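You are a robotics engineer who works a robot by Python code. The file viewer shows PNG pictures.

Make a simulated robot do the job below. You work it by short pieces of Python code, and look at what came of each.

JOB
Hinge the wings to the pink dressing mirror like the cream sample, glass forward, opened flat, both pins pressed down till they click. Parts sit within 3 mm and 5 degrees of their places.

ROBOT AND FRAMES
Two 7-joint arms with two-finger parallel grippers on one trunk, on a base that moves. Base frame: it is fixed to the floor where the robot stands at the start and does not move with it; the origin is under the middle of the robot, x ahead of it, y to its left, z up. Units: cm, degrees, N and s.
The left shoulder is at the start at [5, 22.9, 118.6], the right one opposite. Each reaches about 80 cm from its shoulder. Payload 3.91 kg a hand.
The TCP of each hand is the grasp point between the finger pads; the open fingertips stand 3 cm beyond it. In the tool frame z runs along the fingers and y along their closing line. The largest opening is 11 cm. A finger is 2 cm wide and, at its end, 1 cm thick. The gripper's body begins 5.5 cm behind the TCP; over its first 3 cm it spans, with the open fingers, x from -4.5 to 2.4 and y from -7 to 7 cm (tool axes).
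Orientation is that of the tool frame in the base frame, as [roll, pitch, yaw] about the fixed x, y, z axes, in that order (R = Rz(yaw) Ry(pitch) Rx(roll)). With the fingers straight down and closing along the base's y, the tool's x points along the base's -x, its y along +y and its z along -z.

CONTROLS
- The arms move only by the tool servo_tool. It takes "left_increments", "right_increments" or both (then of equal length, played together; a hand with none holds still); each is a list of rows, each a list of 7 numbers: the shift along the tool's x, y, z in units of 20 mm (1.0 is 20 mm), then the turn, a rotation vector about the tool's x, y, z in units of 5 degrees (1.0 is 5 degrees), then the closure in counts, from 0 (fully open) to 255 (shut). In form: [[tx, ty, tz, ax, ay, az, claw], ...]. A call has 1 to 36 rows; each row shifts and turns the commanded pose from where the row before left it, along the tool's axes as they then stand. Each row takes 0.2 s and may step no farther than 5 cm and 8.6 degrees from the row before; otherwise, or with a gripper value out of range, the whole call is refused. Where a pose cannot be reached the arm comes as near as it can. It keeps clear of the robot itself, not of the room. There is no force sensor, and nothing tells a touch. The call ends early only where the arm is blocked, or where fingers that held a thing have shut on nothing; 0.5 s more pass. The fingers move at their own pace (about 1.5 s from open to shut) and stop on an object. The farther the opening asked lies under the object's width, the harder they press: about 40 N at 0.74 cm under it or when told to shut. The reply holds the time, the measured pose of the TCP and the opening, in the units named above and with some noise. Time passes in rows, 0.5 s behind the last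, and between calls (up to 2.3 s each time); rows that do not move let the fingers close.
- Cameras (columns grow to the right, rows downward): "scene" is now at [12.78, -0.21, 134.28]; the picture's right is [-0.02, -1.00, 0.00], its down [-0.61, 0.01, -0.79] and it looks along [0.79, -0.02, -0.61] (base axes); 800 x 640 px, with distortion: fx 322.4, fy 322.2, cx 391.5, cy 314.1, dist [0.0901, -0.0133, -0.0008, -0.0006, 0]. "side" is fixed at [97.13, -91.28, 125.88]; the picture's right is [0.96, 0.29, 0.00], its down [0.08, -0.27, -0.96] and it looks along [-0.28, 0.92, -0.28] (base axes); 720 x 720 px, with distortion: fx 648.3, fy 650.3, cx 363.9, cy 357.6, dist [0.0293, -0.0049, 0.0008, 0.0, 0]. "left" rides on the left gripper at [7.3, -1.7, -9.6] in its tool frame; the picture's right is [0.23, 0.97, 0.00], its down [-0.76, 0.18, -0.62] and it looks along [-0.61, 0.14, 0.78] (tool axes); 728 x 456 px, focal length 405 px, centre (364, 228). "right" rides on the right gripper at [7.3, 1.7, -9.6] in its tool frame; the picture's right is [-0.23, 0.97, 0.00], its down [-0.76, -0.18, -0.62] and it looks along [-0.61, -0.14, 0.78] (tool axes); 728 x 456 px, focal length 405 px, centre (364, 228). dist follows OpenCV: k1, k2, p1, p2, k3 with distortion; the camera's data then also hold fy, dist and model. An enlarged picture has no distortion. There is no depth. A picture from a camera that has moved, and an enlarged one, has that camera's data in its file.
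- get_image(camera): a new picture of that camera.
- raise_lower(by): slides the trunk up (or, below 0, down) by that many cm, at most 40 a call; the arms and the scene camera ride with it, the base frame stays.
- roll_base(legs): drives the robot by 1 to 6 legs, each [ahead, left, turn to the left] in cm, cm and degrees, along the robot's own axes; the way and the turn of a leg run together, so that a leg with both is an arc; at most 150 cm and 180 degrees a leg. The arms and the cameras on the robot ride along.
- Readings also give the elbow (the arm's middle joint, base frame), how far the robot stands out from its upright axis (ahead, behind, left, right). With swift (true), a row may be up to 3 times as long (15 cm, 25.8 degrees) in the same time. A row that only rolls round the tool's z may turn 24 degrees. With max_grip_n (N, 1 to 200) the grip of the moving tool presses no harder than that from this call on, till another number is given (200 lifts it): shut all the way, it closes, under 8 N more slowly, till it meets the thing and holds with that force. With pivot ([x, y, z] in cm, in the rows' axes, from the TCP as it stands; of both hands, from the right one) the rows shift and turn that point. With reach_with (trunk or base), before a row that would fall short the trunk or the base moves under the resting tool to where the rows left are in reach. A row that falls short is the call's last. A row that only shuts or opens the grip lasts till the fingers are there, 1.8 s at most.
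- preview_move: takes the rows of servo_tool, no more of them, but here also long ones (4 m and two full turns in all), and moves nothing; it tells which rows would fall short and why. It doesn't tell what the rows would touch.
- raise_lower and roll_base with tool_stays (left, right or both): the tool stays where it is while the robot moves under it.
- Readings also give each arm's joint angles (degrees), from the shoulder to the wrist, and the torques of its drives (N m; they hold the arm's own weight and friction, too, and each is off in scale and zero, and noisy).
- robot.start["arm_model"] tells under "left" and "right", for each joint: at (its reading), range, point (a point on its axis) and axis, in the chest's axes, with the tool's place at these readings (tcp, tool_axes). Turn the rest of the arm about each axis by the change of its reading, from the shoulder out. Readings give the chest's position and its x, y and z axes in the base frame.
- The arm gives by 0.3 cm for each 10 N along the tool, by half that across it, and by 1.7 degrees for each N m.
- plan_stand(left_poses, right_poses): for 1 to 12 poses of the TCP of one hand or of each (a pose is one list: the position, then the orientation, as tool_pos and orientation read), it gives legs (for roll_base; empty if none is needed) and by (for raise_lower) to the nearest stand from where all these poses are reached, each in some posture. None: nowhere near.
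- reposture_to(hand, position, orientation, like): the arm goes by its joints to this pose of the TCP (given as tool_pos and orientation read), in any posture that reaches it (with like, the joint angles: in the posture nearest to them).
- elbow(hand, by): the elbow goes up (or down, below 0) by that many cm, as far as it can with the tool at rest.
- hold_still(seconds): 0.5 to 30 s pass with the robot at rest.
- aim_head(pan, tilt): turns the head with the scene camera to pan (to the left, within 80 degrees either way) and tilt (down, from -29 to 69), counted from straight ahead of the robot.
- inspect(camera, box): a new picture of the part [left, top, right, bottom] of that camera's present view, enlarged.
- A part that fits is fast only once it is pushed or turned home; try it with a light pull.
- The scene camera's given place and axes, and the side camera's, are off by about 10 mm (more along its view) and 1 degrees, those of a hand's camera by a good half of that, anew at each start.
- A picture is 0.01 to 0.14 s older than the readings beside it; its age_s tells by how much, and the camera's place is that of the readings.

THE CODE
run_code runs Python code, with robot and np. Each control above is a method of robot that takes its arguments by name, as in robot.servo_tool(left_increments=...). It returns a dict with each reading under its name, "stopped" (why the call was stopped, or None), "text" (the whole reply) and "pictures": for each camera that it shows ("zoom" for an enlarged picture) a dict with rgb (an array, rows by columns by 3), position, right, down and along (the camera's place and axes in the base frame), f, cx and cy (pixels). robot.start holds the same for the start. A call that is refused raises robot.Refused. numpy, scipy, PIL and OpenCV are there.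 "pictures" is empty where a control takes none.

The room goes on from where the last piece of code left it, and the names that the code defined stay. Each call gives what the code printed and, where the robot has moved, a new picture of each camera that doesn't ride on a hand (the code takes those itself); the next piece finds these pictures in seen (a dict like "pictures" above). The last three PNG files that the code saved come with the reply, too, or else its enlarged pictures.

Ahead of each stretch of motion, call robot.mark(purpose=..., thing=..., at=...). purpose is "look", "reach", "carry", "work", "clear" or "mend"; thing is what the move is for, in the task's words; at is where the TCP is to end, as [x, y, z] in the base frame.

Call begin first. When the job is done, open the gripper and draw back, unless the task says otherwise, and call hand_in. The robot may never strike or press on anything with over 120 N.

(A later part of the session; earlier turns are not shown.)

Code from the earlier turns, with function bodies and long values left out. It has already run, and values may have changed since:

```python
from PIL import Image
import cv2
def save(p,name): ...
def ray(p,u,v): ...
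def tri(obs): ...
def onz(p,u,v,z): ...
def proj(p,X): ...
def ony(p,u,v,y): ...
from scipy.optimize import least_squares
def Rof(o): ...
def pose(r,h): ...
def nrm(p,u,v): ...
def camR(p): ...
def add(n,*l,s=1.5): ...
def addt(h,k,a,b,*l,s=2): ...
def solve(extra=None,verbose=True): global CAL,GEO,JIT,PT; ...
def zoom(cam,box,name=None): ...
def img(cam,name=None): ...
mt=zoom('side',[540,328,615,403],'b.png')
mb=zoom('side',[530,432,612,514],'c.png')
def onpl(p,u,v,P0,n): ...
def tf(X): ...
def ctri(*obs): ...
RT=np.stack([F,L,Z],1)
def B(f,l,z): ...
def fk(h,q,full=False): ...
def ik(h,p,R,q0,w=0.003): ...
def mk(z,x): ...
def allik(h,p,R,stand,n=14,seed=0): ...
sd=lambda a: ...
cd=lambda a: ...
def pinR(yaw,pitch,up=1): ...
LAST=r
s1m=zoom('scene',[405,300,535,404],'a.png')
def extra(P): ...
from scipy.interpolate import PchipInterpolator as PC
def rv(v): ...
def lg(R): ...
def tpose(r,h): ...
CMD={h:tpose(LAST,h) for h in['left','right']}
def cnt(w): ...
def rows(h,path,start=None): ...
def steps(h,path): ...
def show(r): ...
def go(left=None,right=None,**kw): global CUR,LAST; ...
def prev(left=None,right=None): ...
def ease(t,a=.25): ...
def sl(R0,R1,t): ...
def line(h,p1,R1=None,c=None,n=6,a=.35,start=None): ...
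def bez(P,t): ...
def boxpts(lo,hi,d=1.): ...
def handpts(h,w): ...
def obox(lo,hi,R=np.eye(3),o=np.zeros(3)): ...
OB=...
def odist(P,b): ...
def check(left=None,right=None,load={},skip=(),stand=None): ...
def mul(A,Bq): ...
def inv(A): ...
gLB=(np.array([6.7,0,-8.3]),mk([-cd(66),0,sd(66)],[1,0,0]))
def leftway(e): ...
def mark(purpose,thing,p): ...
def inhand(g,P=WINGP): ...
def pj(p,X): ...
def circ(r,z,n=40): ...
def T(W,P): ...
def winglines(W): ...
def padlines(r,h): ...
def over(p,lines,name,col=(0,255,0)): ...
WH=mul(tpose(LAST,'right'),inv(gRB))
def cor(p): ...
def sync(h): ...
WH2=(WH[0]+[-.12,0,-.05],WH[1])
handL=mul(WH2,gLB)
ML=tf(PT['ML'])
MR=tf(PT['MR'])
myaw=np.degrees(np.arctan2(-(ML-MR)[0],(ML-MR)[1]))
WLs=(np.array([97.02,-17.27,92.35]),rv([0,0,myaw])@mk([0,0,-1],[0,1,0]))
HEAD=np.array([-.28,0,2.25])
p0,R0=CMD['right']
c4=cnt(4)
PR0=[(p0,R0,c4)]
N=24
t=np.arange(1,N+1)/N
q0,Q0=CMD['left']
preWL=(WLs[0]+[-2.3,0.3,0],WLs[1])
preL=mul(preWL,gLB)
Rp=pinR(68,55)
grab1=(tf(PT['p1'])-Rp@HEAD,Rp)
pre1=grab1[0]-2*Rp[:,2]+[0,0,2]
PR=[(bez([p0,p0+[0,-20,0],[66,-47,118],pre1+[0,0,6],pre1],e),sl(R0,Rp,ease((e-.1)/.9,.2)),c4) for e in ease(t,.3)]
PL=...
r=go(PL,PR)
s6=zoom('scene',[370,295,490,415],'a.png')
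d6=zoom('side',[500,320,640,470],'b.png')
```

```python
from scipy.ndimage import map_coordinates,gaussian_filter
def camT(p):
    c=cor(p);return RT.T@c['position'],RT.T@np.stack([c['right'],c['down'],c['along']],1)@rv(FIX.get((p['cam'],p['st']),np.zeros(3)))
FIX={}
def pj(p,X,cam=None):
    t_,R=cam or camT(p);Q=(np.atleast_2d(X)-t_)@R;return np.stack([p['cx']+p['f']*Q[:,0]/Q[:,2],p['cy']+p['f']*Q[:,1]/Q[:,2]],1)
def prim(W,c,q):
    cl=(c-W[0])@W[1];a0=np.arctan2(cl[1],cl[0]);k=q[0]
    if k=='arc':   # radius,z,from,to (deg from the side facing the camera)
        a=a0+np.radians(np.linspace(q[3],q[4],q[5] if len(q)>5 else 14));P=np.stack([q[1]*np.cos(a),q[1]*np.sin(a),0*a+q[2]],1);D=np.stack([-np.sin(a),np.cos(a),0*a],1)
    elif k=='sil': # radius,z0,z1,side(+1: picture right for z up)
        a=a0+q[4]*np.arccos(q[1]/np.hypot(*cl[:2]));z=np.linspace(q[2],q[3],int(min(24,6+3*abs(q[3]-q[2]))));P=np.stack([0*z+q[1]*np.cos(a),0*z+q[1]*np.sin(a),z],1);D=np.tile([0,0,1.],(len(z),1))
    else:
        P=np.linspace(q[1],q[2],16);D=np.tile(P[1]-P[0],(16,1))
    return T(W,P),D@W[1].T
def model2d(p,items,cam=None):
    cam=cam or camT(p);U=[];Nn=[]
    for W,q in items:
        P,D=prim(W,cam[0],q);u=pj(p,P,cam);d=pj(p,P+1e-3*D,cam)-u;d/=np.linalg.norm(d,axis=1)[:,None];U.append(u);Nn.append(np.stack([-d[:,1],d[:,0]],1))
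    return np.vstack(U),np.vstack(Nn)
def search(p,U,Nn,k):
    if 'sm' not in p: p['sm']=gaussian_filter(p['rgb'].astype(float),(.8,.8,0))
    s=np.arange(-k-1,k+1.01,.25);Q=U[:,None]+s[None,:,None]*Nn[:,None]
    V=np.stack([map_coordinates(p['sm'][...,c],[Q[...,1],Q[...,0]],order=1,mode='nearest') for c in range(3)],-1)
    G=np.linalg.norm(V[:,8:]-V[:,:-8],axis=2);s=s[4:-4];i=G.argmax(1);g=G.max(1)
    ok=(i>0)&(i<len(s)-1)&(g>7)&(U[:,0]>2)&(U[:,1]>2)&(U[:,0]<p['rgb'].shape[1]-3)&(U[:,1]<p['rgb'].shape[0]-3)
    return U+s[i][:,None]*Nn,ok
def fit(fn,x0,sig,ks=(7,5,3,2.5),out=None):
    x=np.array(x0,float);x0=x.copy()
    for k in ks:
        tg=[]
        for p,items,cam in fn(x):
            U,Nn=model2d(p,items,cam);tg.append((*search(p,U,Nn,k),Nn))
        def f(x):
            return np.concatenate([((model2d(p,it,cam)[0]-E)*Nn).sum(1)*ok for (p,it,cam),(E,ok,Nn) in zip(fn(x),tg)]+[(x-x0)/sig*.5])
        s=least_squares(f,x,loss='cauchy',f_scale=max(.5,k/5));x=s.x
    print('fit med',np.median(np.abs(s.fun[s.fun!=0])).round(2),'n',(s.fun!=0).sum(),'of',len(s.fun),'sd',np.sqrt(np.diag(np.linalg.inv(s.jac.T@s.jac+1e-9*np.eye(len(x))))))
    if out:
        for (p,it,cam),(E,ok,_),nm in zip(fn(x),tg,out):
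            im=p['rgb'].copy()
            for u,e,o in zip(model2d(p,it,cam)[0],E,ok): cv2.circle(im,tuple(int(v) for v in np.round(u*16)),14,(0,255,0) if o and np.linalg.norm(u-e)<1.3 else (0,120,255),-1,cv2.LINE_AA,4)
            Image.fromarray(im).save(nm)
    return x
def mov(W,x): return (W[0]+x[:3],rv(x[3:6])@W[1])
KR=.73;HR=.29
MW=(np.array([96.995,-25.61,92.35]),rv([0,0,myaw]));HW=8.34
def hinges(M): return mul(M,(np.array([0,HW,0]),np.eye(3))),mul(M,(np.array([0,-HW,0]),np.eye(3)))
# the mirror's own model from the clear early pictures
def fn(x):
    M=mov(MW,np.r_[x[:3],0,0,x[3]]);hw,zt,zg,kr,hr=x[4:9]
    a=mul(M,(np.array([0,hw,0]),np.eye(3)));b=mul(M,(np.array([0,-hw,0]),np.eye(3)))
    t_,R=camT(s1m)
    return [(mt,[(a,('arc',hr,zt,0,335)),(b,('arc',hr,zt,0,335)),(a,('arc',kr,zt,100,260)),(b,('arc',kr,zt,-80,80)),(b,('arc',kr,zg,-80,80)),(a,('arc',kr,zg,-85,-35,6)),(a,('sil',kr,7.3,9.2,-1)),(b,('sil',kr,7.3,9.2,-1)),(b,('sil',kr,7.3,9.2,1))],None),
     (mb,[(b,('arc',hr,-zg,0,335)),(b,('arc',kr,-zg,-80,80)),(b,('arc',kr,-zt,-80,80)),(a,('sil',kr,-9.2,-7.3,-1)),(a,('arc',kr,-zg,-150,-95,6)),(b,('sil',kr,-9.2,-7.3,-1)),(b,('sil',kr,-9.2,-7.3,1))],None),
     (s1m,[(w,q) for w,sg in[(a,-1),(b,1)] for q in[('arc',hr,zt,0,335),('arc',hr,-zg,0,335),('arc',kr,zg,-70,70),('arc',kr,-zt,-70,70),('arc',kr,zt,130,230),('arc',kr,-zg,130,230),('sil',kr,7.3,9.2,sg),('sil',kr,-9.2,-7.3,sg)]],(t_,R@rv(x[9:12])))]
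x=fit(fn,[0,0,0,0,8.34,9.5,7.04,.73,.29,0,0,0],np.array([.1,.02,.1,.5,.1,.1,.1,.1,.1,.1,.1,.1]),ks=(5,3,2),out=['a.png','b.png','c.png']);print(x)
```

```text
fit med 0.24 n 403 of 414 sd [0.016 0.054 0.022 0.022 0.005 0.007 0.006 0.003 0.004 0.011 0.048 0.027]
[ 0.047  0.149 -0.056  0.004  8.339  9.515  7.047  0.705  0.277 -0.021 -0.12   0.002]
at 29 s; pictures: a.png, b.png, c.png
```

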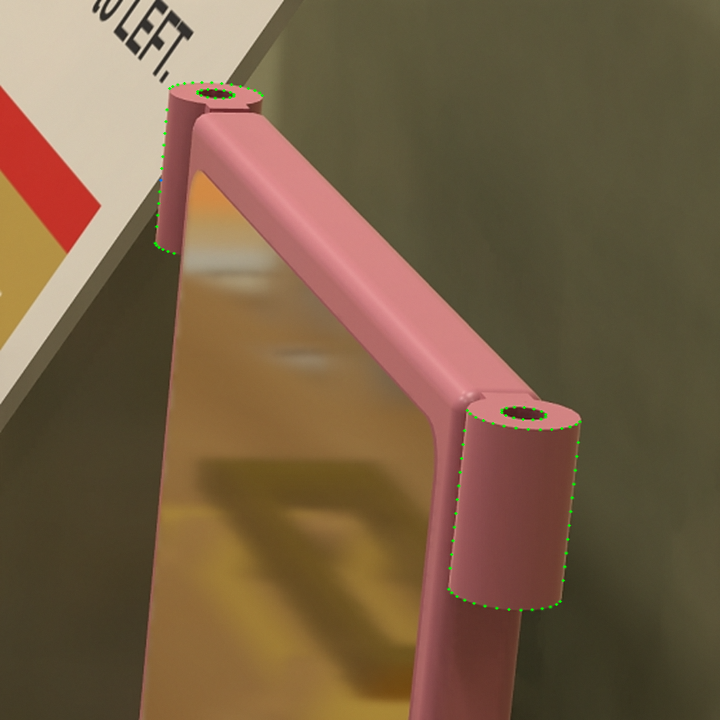

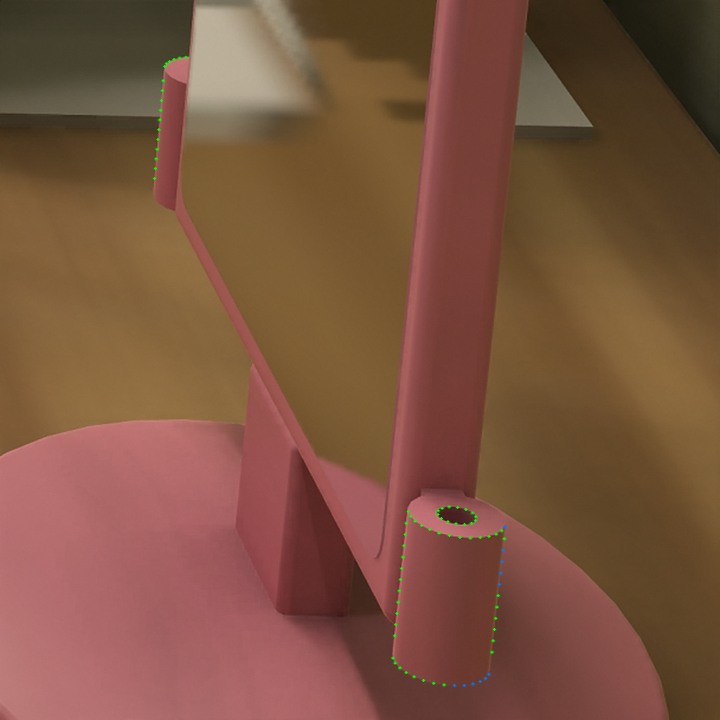

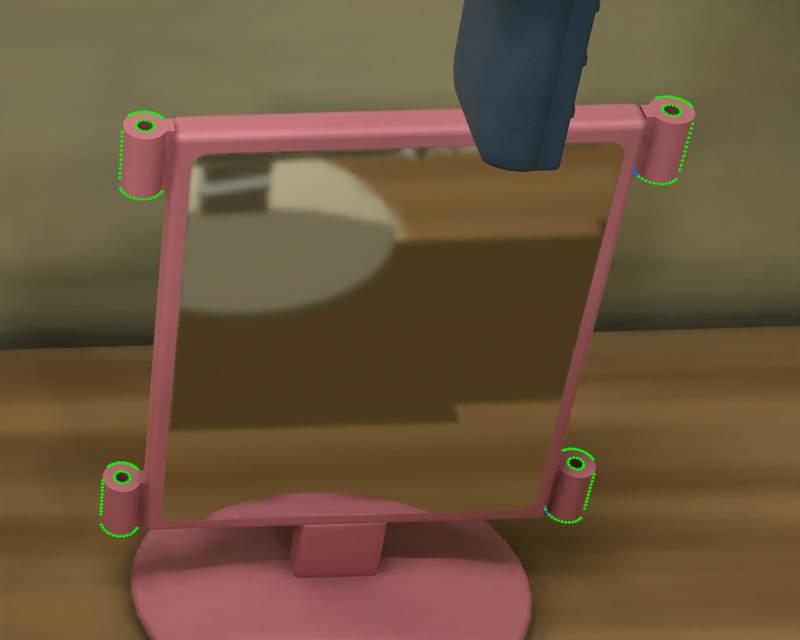

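```python
MW=mov(MW,np.r_[x[:3],0,0,x[3]]);HW,ZT,ZG,KR,HR=x[4:9]
def scam(p,x): t_,R=camT(p);return t_,R@rv(x)
def fixscene(p,qs,ks=(9,5,3,2),M=None):
    a,b=hinges(M or MW);it=[({'L':a,'R':b}[k],q) for k,q in qs]
    x=fit(lambda x:[(p,it,scam(p,x))],[0,0,0],np.array([.2,.2,.1]),ks=ks);FIX[p['cam'],p['st']]=FIX.get((p['cam'],p['st']),0)+x;print('scene fix',x)
s6w=zoom('scene',[375,300,525,420])
TOPF=lambda k,sg:[(k,('arc',HR,ZT,0,335)),(k,('arc',KR,ZT,130,230)),(k,('sil',KR,7.3,9.2,sg))]
LOWF=lambda k,sg:[(k,('arc',HR,-ZG,0,335)),(k,('arc',KR,-ZT,-60,60)),(k,('sil',KR,-9.2,-7.3,sg))]
fixscene(s6w,TOPF('L',-1)+TOPF('R',1)+LOWF('R',1))
W0=mul(tpose(LAST,'left'),inv(gLB))
def tri2(*obs):
    A=np.zeros((3,3));b=np.zeros(3);rs=[]
    for p,u,v in obs:
        o,R=camT(p);d=R@np.array([(u-p['cx'])/p['f'],(v-p['cy'])/p['f'],1]);d/=np.linalg.norm(d);M=np.eye(3)-np.outer(d,d);A+=M;b+=M@o;rs.append((M,o))
    X=np.linalg.solve(A,b);return X,[round(float(np.linalg.norm(M@(X-o))),3) for M,o in rs]
X,e=tri2((s6,387,233),(d6,235.5,160));print(X,e,T(W0,[0,0,-7]))
# upright frame for the left wing: x=+F (back), y=+L (outward), z=up
UL=(np.zeros(3),mk([0,0,-1],[0,1,0]).T)
U0=mul(W0,UL);U0=(U0[0]+X-T(U0,[0,0,7])[0],U0[1])
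def fn(x):
    W=mov(U0,x);k,s0,s1,gh=x[6:10];g=-.57
    return [(d6,[(W,q) for q in[('arc',HR,k,0,335),('arc',KR,k,-80,120),('arc',KR,-k,-60,85),('sil',KR,-6.7,6.7,1),('sil',KR,-6.7,6.7,-1),('l',[g,s0,-8],[g,s0,4]),('l',[g,s1,-8],[g,s1,4])]],None),
            (s6,[(W,q) for q in[('arc',HR,k,0,335),('arc',KR,k,-50,230),('arc',KR,-k,-70,40),('l',[g,s0,-8],[g,s0,8]),('l',[g,s1,-8],[g,s1,4]),('l',[g,2,-gh],[g,7,-gh]),('l',[g,2,gh],[g,5,gh])]],None)]
x=fit(fn,[0]*6+[7,1.4,7.72,8.9],np.array([.2,.2,.2,1,1,1,.1,.2,.2,.2]),ks=(5,4,3,2),out=['a.png','b.png']);print(x)
U6=mov(U0,x);HL=hinges(MW)[0];print('wing',U6[0],lg(U6[1]),'hinge',HL[0],lg(HL[1]))
```

```text
fit med 0.25 n 115 of 120 sd [0.011 0.007 0.039]
scene fix [-0.056 -0.148  0.034]
[ 94.583 -16.897  99.28 ] [0.011, 0.011] [[ 94.592 -16.861  99.198]]
fit med 0.25 n 230 of 238 sd [0.007 0.014 0.008 0.086 0.067 0.111 0.008 0.018 0.024 0.019]
[ 0.013  0.039 -0.019  0.204 -0.055  0.621  7.01   1.459  7.748  8.809]
wing [ 94.584 -16.846  92.261] [0.303 0.037 0.481] hinge [ 97.07  -17.122  92.294] [ 0.     0.    -0.191]
at 29 s; pictures: a.png, b.png
```

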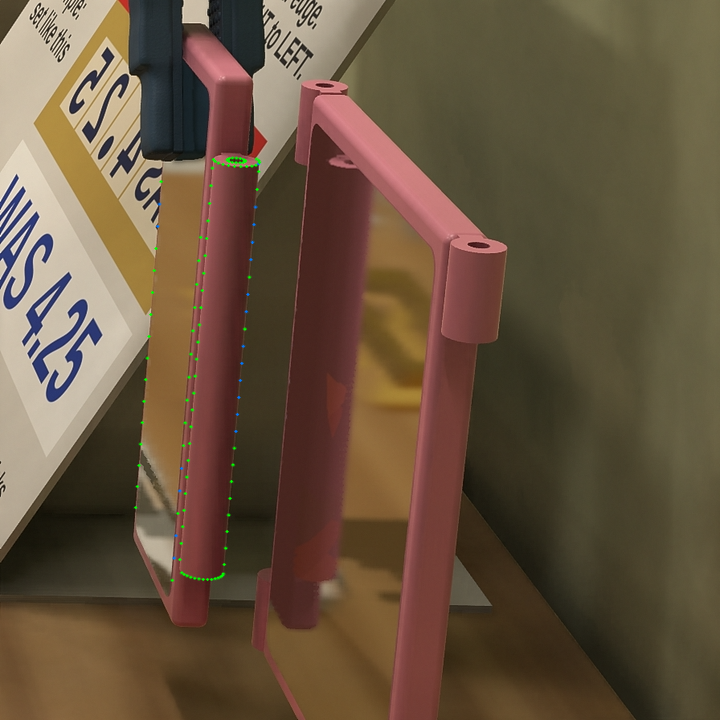

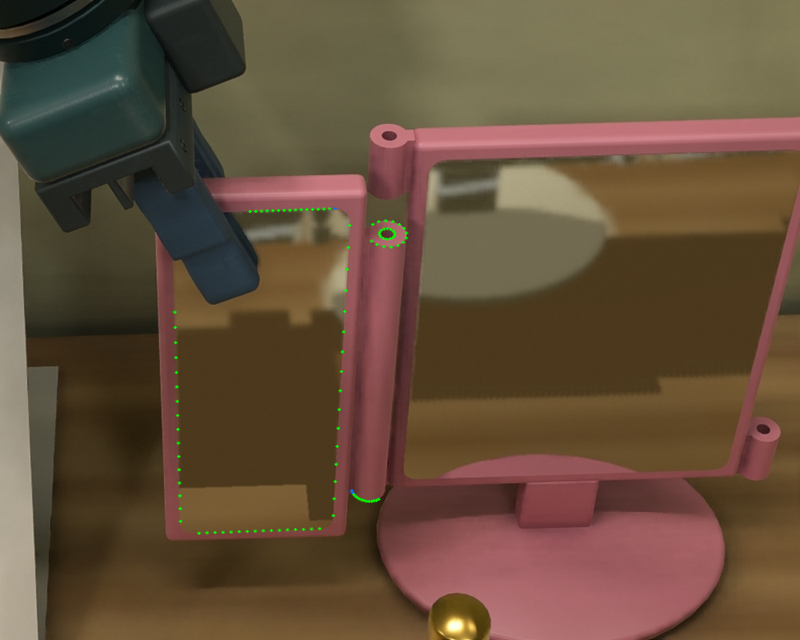

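```python
WK,S0G,S1G,GH=x[6:10]
r6=zoom('right',[280,110,480,235]);e6=zoom('side',[255,350,375,470])
def headlines(c,R=np.eye(3)): return [T((c,R),circ(.8,z)) for z in(-.55,.55)]
P1=tf(PT['p1'])
over(r6,headlines(P1)+padlines(LAST,'right'),'a.png');over(e6,headlines(P1)+padlines(LAST,'right'),'b.png')
```

```text
at 29 s; pictures: a.png, b.png
```

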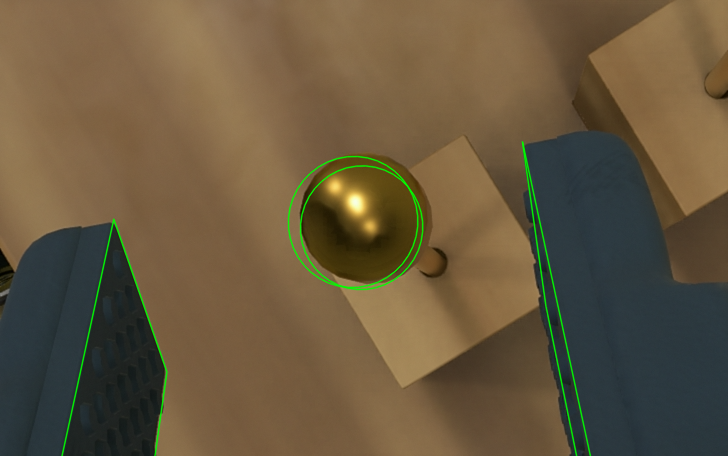

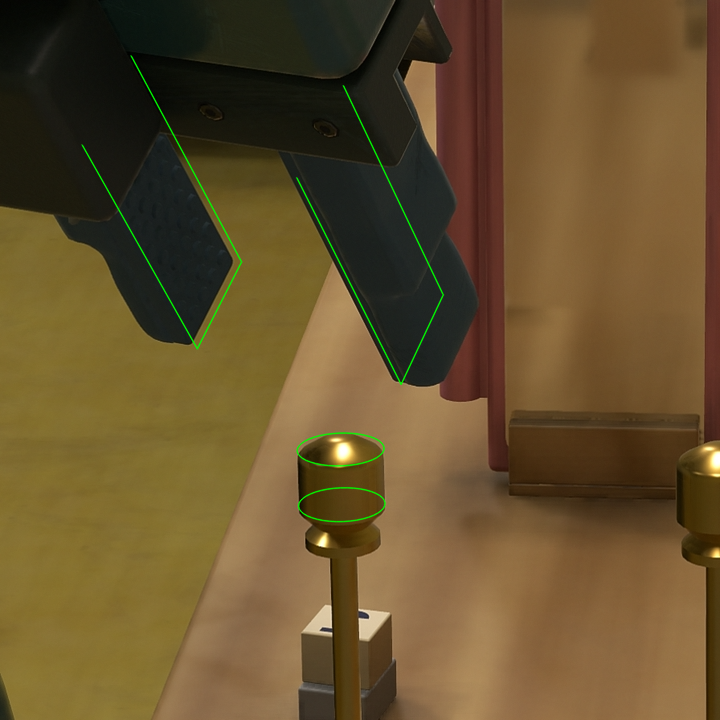

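```python
P1=tf(onz(cor(r6),366,218,98.27));print(P1)
sync('right');grab1=(P1-Rp@HEAD,Rp)
mark('reach','pin',grab1[0])
PR=line('right',*grab1,n=5);PR.append((*PR[-1][:2],255))
r=go(right=PR)
r7=zoom('right',[280,110,480,235],'a.png');e7=zoom('side',[255,370,375,490],'b.png')
```

```text
[ 63.003 -46.431  98.27 ]
left [ 94.589 -10.168 100.5  ] err [-0.154  0.102 -0.15 ] [ 0.1   -0.     0.094] w 1.14 
   q [101.7, 3.7, -134.8, 56.2, -27.8, 50.2, 115.1] tq [25.81, 0.68, 3.02, -3.28, 0.41, -0.17, 0.0]
right [ 62.733 -47.331 100.27 ] err [ 0.127  0.083 -0.004] [-0.402  0.074 -0.157] w 1.44 
   q [25.4, 115.1, -65.0, 125.1, -40.0, 35.4, -91.5] tq [1.79, 10.45, 3.18, 0.53, 0.28, 0.58, 0.1]
chest [ 36.482  -9.712 125.45 ] t 31.2 stopped None
["right joints allow a turn about the tool's z of: [340.0, -90.0]"]
at 31 s; pictures: scene, side, a.png, b.png
```

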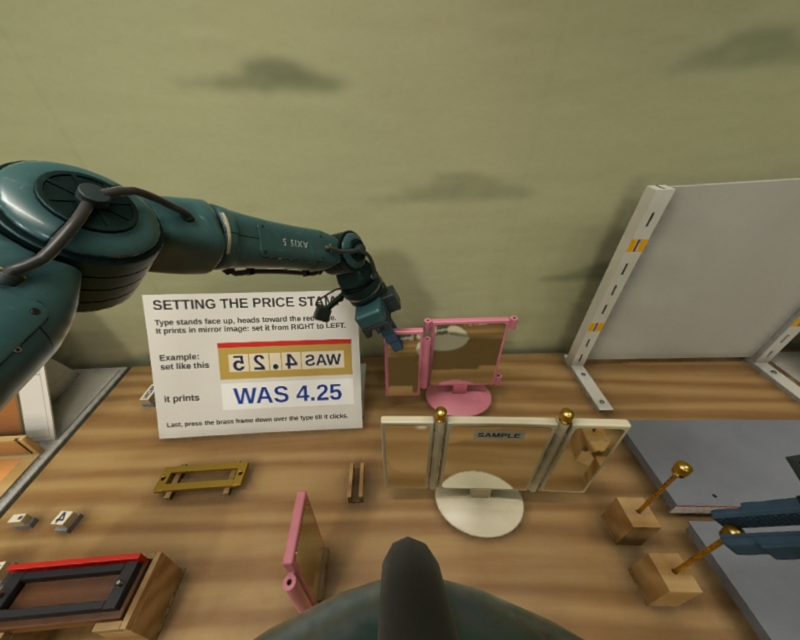

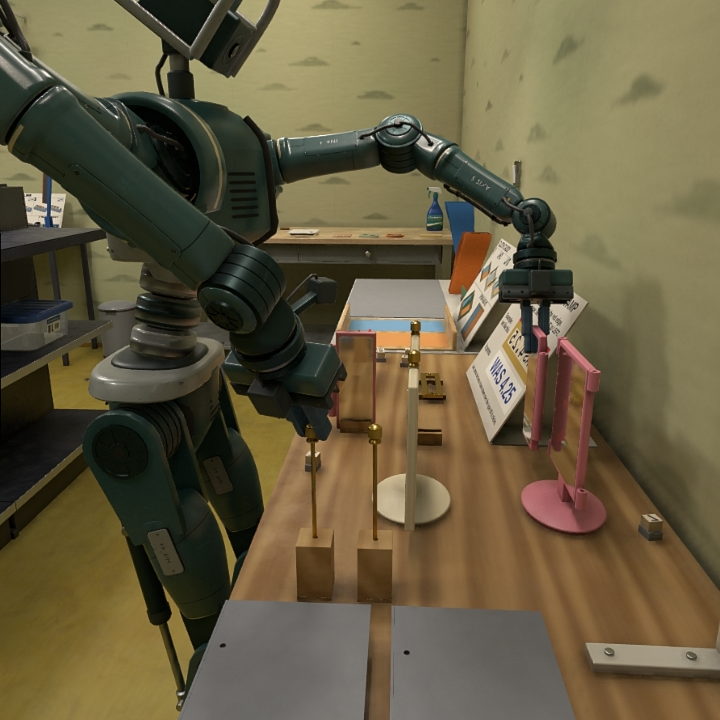

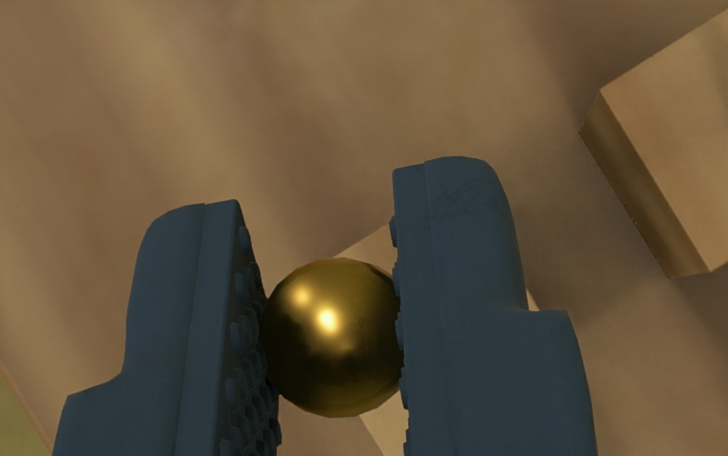

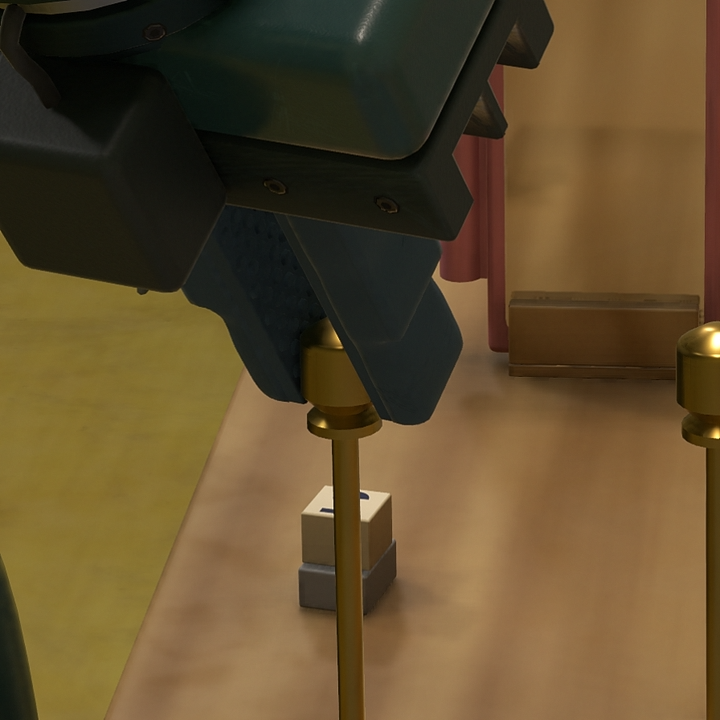

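```python
sync('right');p0,R0=CMD['right']
ax=np.array([-.08,.26,13.2]);ax/=np.linalg.norm(ax);at=R0.T@ax;at[1]=0;at/=np.linalg.norm(at)
def upright(R,a): w=R@a;c=np.cross(w,[0,0,1]);return rv(np.degrees(c))@R
Ri=upright(pinR(50,55),at);top=HL[0]+[0,0,ZT]
hov=top+[0,0,21.2]-Ri@HEAD
N=26;t=np.arange(1,N+1)/N
sp=PC([0,.06,.24,.42,.56,.72,.88,1],[p0,p0+ax*1,p0+ax*9,[65,-45,120],[71,-40,127.5],[84,-28,129],[94.5,-19.7,127.2],hov])
PR=[(sp(x),sl(R0,Ri,ease((x-.25)/.7,.3)),255) for x in t]
PINP=np.array([HEAD-at*s for s in np.linspace(0,20.3,30)])
check(None,PR,load={'right':PINP,'left':inhand(gLB)},skip=['pin1','blocks','table']);prev(None,PR)
```

```text
ik right 23 0.9 [-66. 147.  82.  80. -69.  62.  -4.]
ik right 24 1.5 [-66. 147.  81.  81. -69.  59.  -4.]
ik right 25 1.7 [-66. 147.  79.  81. -69.  57.  -4.]
{('right', 'pin2'): (3.9, 0), ('rightload', 'sample'): (3.7, 14), ('rightload', 'SR'): (2.5, 15), ('rightload', 'mirror'): (0.8, 25), ('rightload', 'pin2'): (3.5, 11), ('left', 'rightall'): (5.1, 25)}
{'left': array([ 102.,    4., -135.,   56.,  -28.,   50.,  115.]), 'right': array([-66., 147.,  79.,  81., -69.,  57.,  -4.])}
right steps (np.float64(4.71), np.float64(1.4))
every row is in reach
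at 31 s; pictures: scene, side
```

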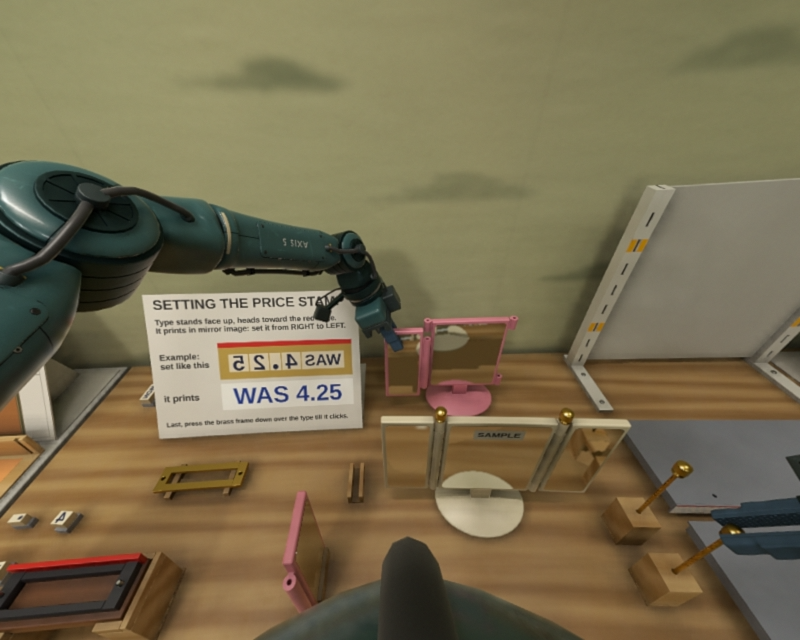

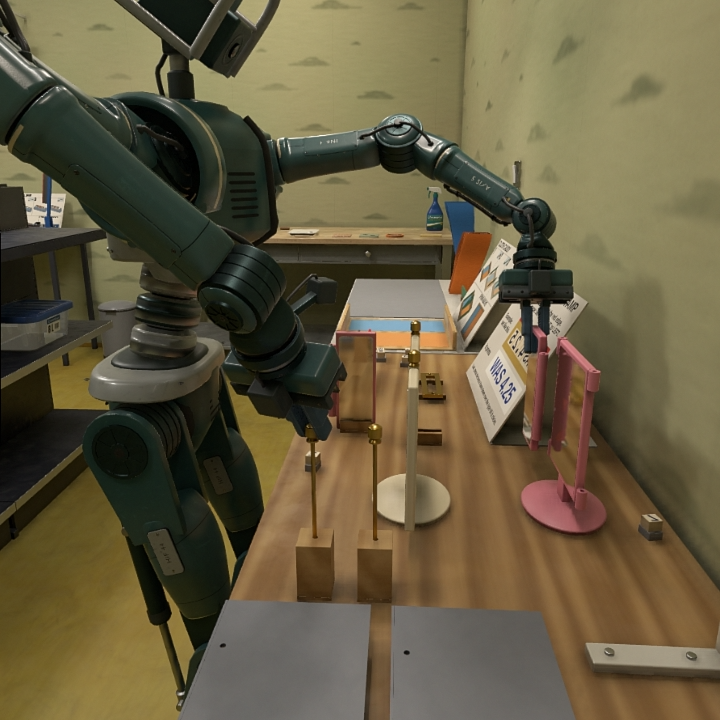

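```python
ext=[(hov-[0,0,z],Ri,255) for z in(4,8,12,16,20.5)]
r=robot.preview_move(right_increments=rows('right',PR+ext));print({k:v for k,v in r.items() if k!='pictures'})
def trace(h,P,every=2):
    stand=tf(np.array(LAST['chest position']));Rc=rv([0,0,LAST['robot x, y, heading'][2]-14.3]);q=np.array(LAST[h+'_joint angles'])
    for i,(p,R,c) in enumerate(P):
        q,e=ik(h,Rc.T@(p-stand),Rc.T@R,q)
        if i%every==0 or i==len(P)-1: print(i,p.round(),q.round(),fk(h,q,True)[2][3].round(),round(e,2))
trace('right',PR+ext)
```

```text
{'stopped': None, 'text': 'every row is in reach', 'every row is in reach': ''}
0 [ 63. -47. 101.] [ 25. 116. -64. 126. -40.  36. -91.] [  1. -52.  11.] 0.0
2 [ 63. -47. 103.] [ 27. 119. -62. 127. -38.  39. -90.] [ -0. -51.  12.] 0.0
4 [ 63. -47. 107.] [ 30. 123. -59. 128. -35.  44. -88.] [ -2. -50.  14.] 0.0
6 [ 63. -47. 111.] [ 32. 128. -54. 129. -32.  50. -86.] [ -4. -48.  16.] 0.0
8 [ 64. -46. 116.] [ 33. 131. -46. 128. -28.  55. -81.] [ -4. -47.  17.] 0.0
10 [ 65. -45. 120.] [ 32. 133. -36. 126. -23.  59. -74.] [ -4. -46.  18.] 0.0
12 [ 68. -43. 125.] [ 26. 135. -22. 122. -18.  60. -66.] [ -3. -45.  20.] 0.0
14 [ 72. -39. 128.] [ 14. 139.  -8. 118. -13.  56. -60.] [  1. -44.  23.] 0.0
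16 [ 78. -33. 129.] [ -3. 146.   7. 111.  -6.  49. -55.] [  8. -40.  26.] 0.0
18 [ 85. -27. 129.] [-20. 147.  26. 101. -18.  46. -37.] [ 16. -39.  24.] 0.0
20 [ 91. -23. 128.] [-40. 147.  49.  88. -39.  51. -18.] [ 23. -39.  20.] 0.0
22 [ 95. -20. 127.] [-66. 147.  84.  79. -69.  65.  -4.] [ 30. -38.  11.] 0.14
24 [ 96. -18. 126.] [-66. 147.  81.  81. -69.  59.  -4.] [ 30. -38.  11.] 1.5
26 [ 96. -18. 121.] [-66. 147.  73.  84. -68.  51.  -4.] [ 30. -38.  10.] 1.49
28 [ 96. -18. 113.] [-66. 147.  60.  89. -67.  36.  -4.] [ 30. -38.  10.] 2.29
30 [ 96. -18. 105.] [-66. 147.  47.  95. -69.  21.  -2.] [ 30. -39.  10.] 5.04
at 31 s; pictures: scene, side
```

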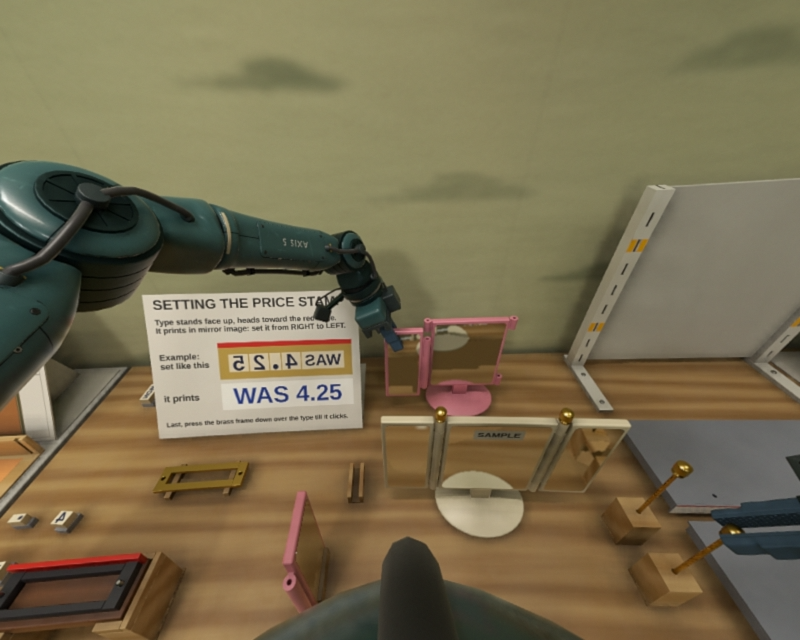

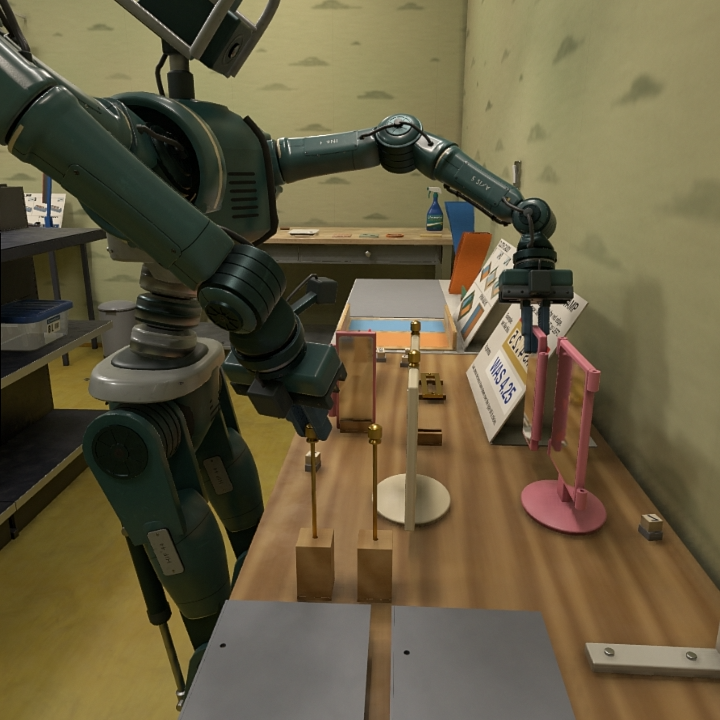

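```python
N=28;t=np.arange(1,N+1)/N
sp=PC([0,.05,.2,.33,.48,.64,.8,.92,1],[p0,p0+ax*1,p0+ax*8,[69.5,-52,109.5],[81,-49,110],[88,-37,116],[92,-25,124.5],[95,-19.6,126],hov])
PR2=[(sp(x),sl(R0,Ri,ease((x-.45)/.5,.3)),255) for x in t]
trace('right',PR2+ext)
check(None,PR2,load={'right':PINP,'left':inhand(gLB)},skip=['pin1','blocks','table']);prev(None,PR2+ext)
```

```text
0 [ 63. -47. 101.] [ 25. 116. -64. 126. -40.  36. -91.] [  1. -52.  11.] 0.0
2 [ 63. -47. 104.] [ 28. 120. -61. 127. -38.  40. -89.] [ -1. -51.  13.] 0.0
4 [ 63. -47. 108.] [ 30. 125. -58. 128. -34.  45. -88.] [ -2. -49.  14.] 0.0
6 [ 64. -49. 109.] [ 30. 123. -55. 124. -33.  49. -87.] [ -2. -50.  14.] 0.0
8 [ 69. -52. 109.] [ 25. 115. -45. 112. -36.  56. -84.] [  1. -52.  11.] 0.0
10 [ 74. -51. 110.] [ 16. 103. -27. 104. -46.  63. -73.] [  5. -53.   6.] 0.0
12 [ 80. -49. 110.] [ 34.  78. -25.  96. -70.  81. -57.] [ 11. -53.  -5.] 0.0
14 [ 84. -46. 111.] [ 46.  67. -29.  93. -79.  87. -49.] [ 16. -51.  -8.] 0.0
16 [ 87. -40. 114.] [ 56.  57. -33.  94. -86.  89. -35.] [ 21. -48.  -9.] 0.0
18 [ 89. -34. 118.] [ 65.  48. -37.  94. -92.  91. -23.] [ 25. -45.  -8.] 0.0
20 [ 91. -28. 123.] [ 74.  39. -41.  91. -96.  94. -12.] [ 29. -41.  -5.] 0.0
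22 [ 93. -24. 125.] [  79.   31.  -44.   87. -100.   94.   -6.] [ 32. -38.  -4.] 0.0
24 [ 94. -20. 126.] [  83.   25.  -46.   81. -104.   93.   -3.] [ 34. -35.  -2.] 0.0
26 [ 96. -19. 126.] [  84.   22.  -48.   77. -105.   91.   -3.] [ 34. -33.  -2.] 0.0
28 [ 96. -18. 121.] [  79.   22.  -49.   79. -108.   87.   -4.] [ 34. -33.  -4.] 0.0
30 [ 96. -18. 113.] [  70.   25.  -52.   82. -112.   80.   -5.] [ 32. -34.  -9.] 0.0
32 [ 96. -18. 105.] [  61.   26.  -54.   82. -116.   71.   -7.] [ 31. -35. -13.] 0.0
{('right', 'pin2'): (3.9, 0), ('rightload', 'mirror'): (0.8, 27), ('rightload', 'pin2'): (3.3, 7), ('left', 'rightall'): (5.1, 27)}
{'left': array([ 102.,    4., -135.,   56.,  -28.,   50.,  115.]), 'right': array([  84.,   21.,  -48.,   75., -106.,   90.,   -4.])}
right steps (np.float64(3.87), np.float64(1.82))
every row is in reach
at 31 s; pictures: scene, side
```

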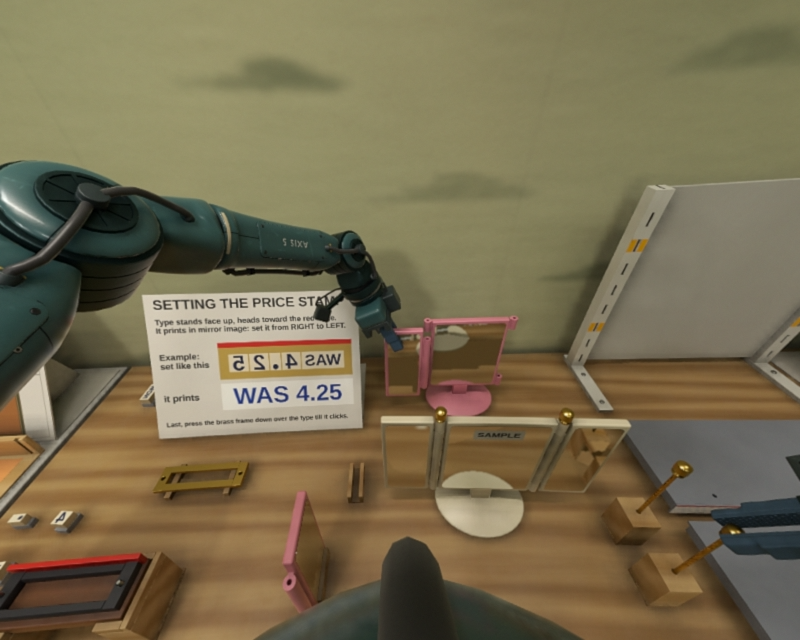

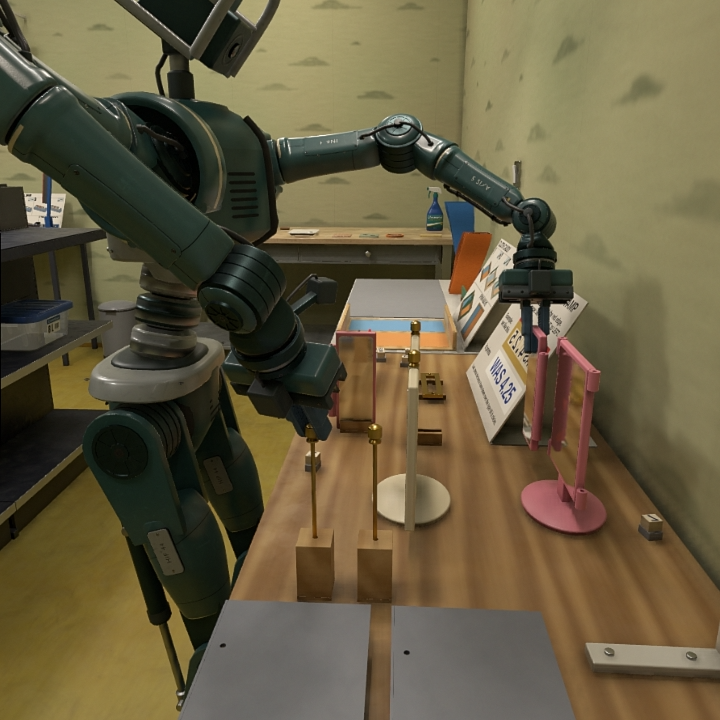

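```python
def corr(h,now,want): return mul(mul(want,inv(now)),CMD[h])
tgt=corr('left',U6,(HL[0]+[-1.55,0.03,0],HL[1]))
PL=[(*CMD['left'],255)]*(N-6)+line('left',*tgt,n=6)
mark('carry','pin',hov)
r=go(PL,PR2);del OB['pin1']
s8=zoom('scene',[375,300,525,420],'a.png');d8=zoom('side',[500,320,640,470],'b.png');d8p=zoom('side',[495,200,645,350],'c.png');s8p=zoom('scene',[345,195,520,335])
```

```text
left [ 95.833 -10.351 100.6  ] err [ 0.083  0.123 -0.048] [-0.095  0.132 -0.075] w 1.14 
   q [97.3, 4.6, -127.1, 51.2, -35.9, 54.5, 116.2] tq [26.42, 0.18, 3.48, -2.09, 0.49, -0.23, 0.02]
right [ 96.152 -17.884 124.87 ] err [-0.224  0.065 -0.133] [-0.167 -0.179  0.226] w 1.42 
   q [81.0, 19.4, -43.8, 76.5, -109.8, 93.2, -4.4] tq [11.75, 1.32, 4.75, 2.11, -0.04, -0.61, 0.09]
chest [ 36.484  -9.702 125.48 ] t 37.3 stopped None
["left joints allow a turn about the tool's z of: [300.0, -60.0]", "right joints allow a turn about the tool's z of: [190.0, -170.0]"]
at 37 s; pictures: scene, side, a.png, b.png, c.png
```

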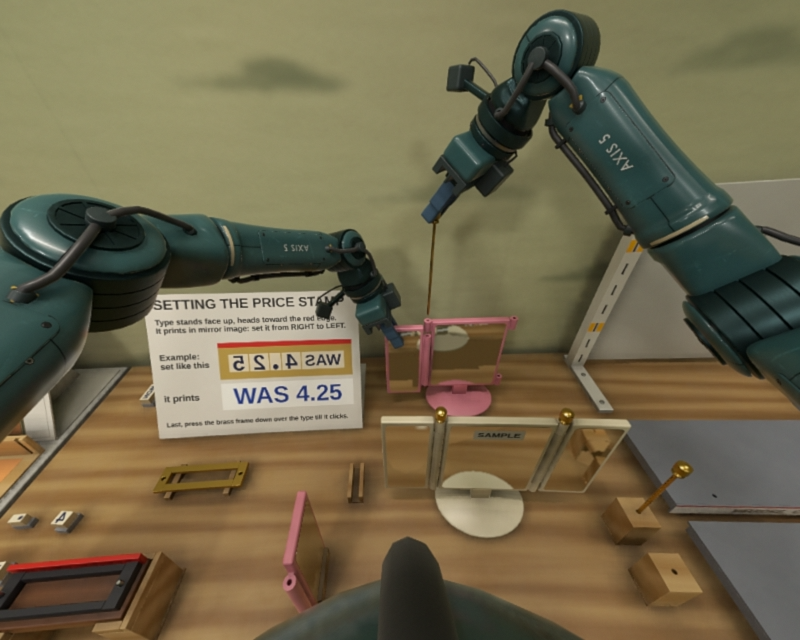

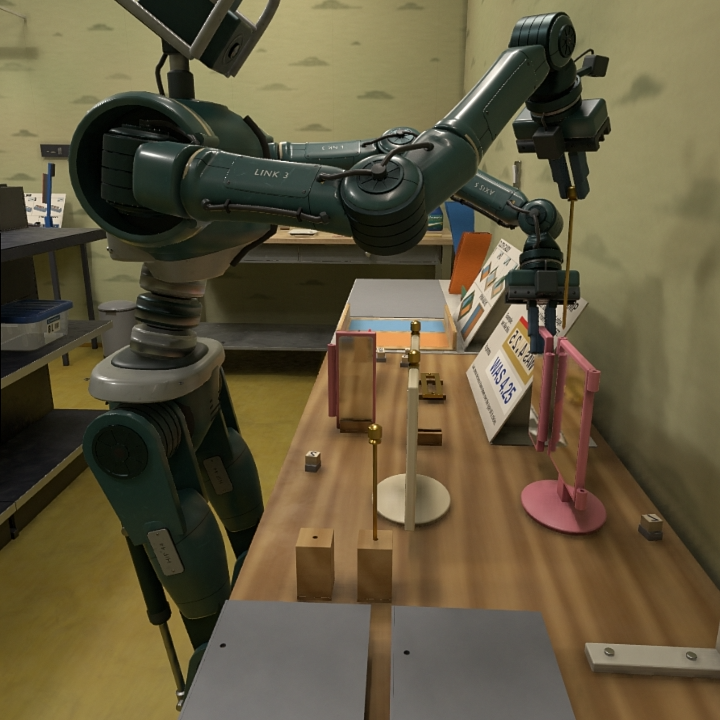

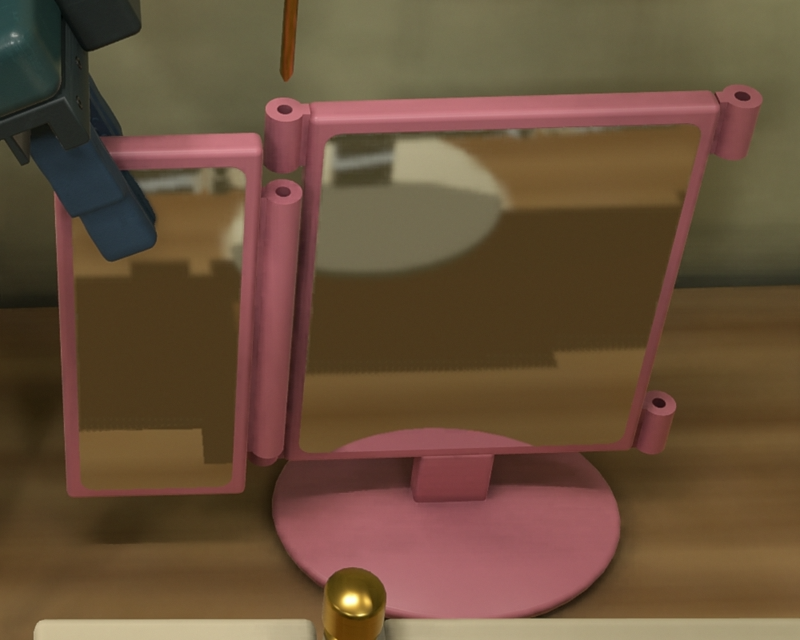

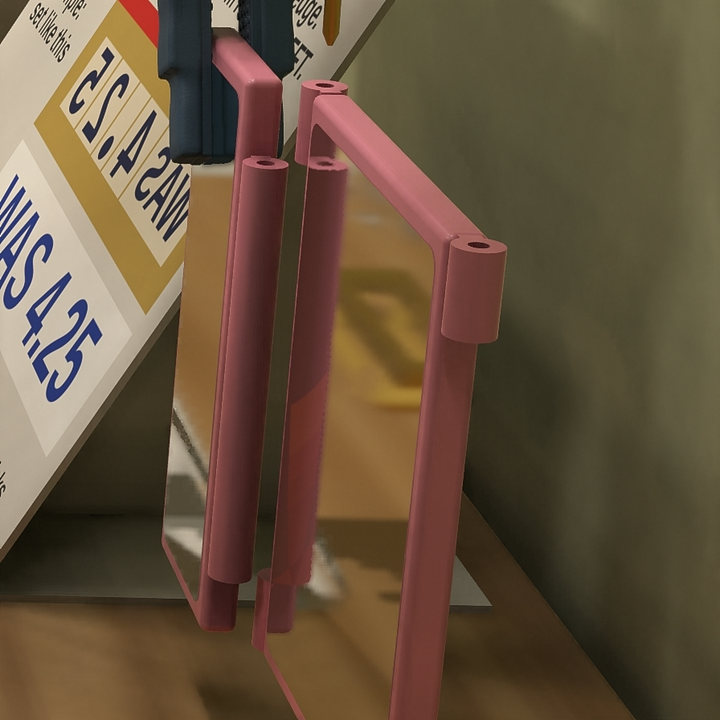

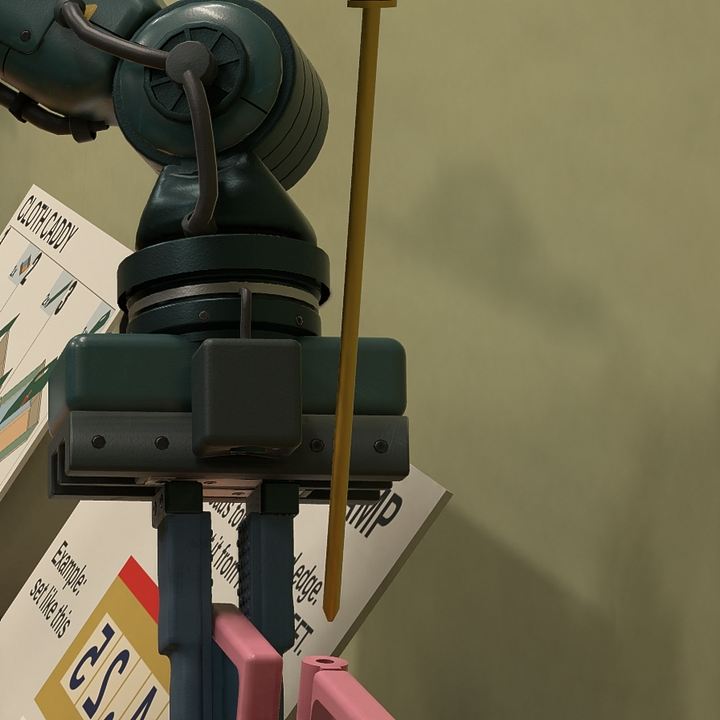

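```python
fixscene(s8,TOPF('L',-1)+TOPF('R',1)+LOWF('R',1))
G=-.57
def glass(sg=1,top=True): return [('l',[G,sg*S0G,-8],[G,sg*S0G,8]),('l',[G,sg*S1G,-8],[G,sg*S1G,4]),('l',[G,sg*2,-GH],[G,sg*7,-GH])]+([('l',[G,sg*2,GH],[G,sg*5,GH])] if top else [])
X,e=tri2((s8,283,191.5),(d8,265.5,162.5));print(X,e)
U0=(X-[0,0,WK],HL[1])
def fn(x):
    W=mov(U0,x)
    return [(d8,[(W,q) for q in[('arc',HR,WK,0,335),('arc',KR,WK,-80,120),('arc',KR,-WK,-60,85),('sil',KR,-6.7,6.7,1),('sil',KR,-6.7,6.7,-1),('l',[G,S0G,-8],[G,S0G,4]),('l',[G,S1G,-8],[G,S1G,4])]],None),
            (s8,[(W,q) for q in[('arc',HR,WK,0,335),('arc',KR,WK,-50,230),('arc',KR,-WK,-70,40)]+glass()],None)]
x=fit(fn,[0]*6,np.array([.2,.2,.2,1,1,1]),ks=(5,4,3,2));U8=mov(U0,x);print('wing',U8[0]-HL[0],lg(U8[1]@HL[1].T))
def fitpin(sp_,dp_,tipS,tipD,topS,topD,z0=.7,z1=17,out=None):
    A,e=tri2((sp_,*tipS),(dp_,*tipD));print('tip',A,e)
    ns=[]
    for p,a,b in[(sp_,tipS,topS),(dp_,tipD,topD)]:
        o,R=camT(p);f=lambda u,v:R@np.array([(u-p['cx'])/p['f'],(v-p['cy'])/p['f'],1]);ns.append(np.cross(f(*a),f(*b)))
    d=np.cross(*ns);d*=np.sign(d[2]);return refpin(sp_,dp_,(A,mk(d,[1,0,0])),z0,z1,out)
def refpin(sp_,dp_,P0,z0=.7,z1=17,out=None,ks=(5,3,2)):
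    def fn(x):
        W=mov(P0,np.r_[x[:2],0,x[2:4],0]);it=[(W,('sil',x[4],z0,z1,s)) for s in(1,-1)];return [(sp_,it,None),(dp_,it,None)]
    x=fit(fn,[0,0,0,0,.225],np.array([.3,.3,2,2,.01]),ks=ks,out=out);print('r',x[4]);return mov(P0,np.r_[x[:2],0,x[2:4],0])
A,e=tri2((s8,285.5,80),(d8,330.5,44));print(A,e)
hd=T(tpose(LAST,'right'),HEAD)[0];print(hd,pj(s8p,A),pj(s8p,hd))
save(s8p,'a.png')
```

```text
fit med 0.24 n 116 of 120 sd [0.011 0.007 0.038]
scene fix [-0.05  -0.156  0.035]
[ 95.481 -17.018  99.234] [0.007, 0.007]
fit med 0.24 n 229 of 234 sd [0.007 0.008 0.006 0.073 0.056 0.105]
wing [-1.611  0.104 -0.071] [-0.114  0.114  0.109]
[ 97.139 -17.103 103.112] [0.012, 0.012]
[ 96.849 -17.06  122.876] [[381.751 546.791]] [[411.678  86.693]]
at 37 s; pictures: a.png
```

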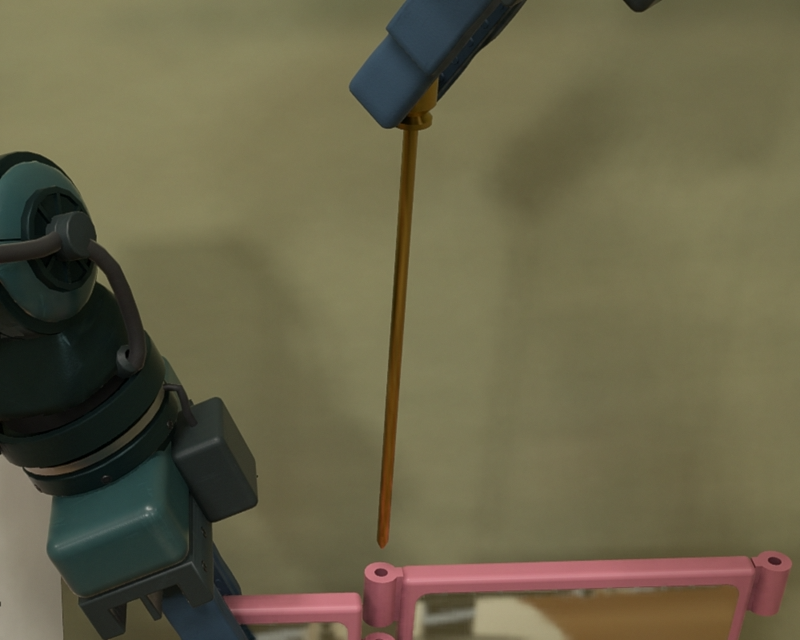

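```python
PN=fitpin(s8p,d8p,(382.5,547),(329.5,621),(409.5,135),(371,12));print('pin',PN[0]-top,np.degrees(PN[1][:2,2]))
a=corr('left',U8,(HL[0]+[-1.5,0.02,0],HL[1]));b=corr('left',U8,(HL[0]+[-1.2,0.02,0],HL[1]))
mark('carry','wing',b[0]+[1.2,0,0])
r=go(left=line('left',*a,n=2)+line('left',*b,n=2,start=a))
s9=zoom('scene',[375,300,525,420],'a.png');d9=zoom('side',[500,320,640,470],'b.png')
fixscene(s9,TOPF('L',-1)+TOPF('R',1)+LOWF('R',1))
U0=(HL[0]+[-1.2,0.02,0],HL[1])
def fn(x):
    W=mov(U0,x)
    return [(d9,[(W,q) for q in[('arc',HR,WK,0,335),('arc',KR,WK,-80,40),('arc',KR,-WK,-60,40),('sil',KR,-6.7,6.7,-1),('l',[G,S0G,-8],[G,S0G,4]),('l',[G,S1G,-8],[G,S1G,4])]],None),
            (s9,[(W,q) for q in[('arc',HR,WK,0,335),('arc',KR,WK,-50,90),('arc',KR,-WK,-70,40)]+glass()],None)]
x=fit(fn,[0]*6,np.array([.2,.2,.2,1,1,1]),ks=(5,4,3,2));U9=mov(U0,x);print('wing',U9[0]-HL[0],lg(U9[1]@HL[1].T))
```

```text
tip [ 97.112 -17.133 103.105] [0.012, 0.012]
fit med 0.23 n 100 of 101 sd [0.013 0.015 0.08  0.068 0.005]
r 0.24500638761682056
pin [0.059 0.037 1.296] [-1.311 -0.039]
left [ 96.189 -10.452 100.47 ] err [ 0.032  0.123 -0.263] [-0.209  0.246  0.033] w 1.14 
   q [96.7, 3.8, -126.8, 48.9, -35.7, 55.7, 115.5] tq [27.13, -0.14, 3.51, -2.54, 0.46, -0.23, 0.02]
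right [ 96.132 -17.92  124.86 ] err [-0.243  0.029 -0.143] [-0.167 -0.178  0.126] w 1.42 
   q [80.9, 19.4, -43.8, 76.6, -109.7, 93.2, -4.3] tq [12.27, 0.85, 4.85, 2.38, 0.01, -0.47, 0.03]
chest [ 36.482  -9.712 125.48 ] t 38.5 stopped None
["left joints allow a turn about the tool's z of: [290.0, -60.0]"]
fit med 0.25 n 117 of 120 sd [0.011 0.008 0.038]
scene fix [-0.049 -0.148  0.04 ]
fit med 0.24 n 206 of 210 sd [0.007 0.008 0.006 0.072 0.053 0.106]
wing [-1.133 -0.003  0.044] [-0.091  0.131  0.182]
at 38 s; pictures: scene, side, a.png, b.png
```

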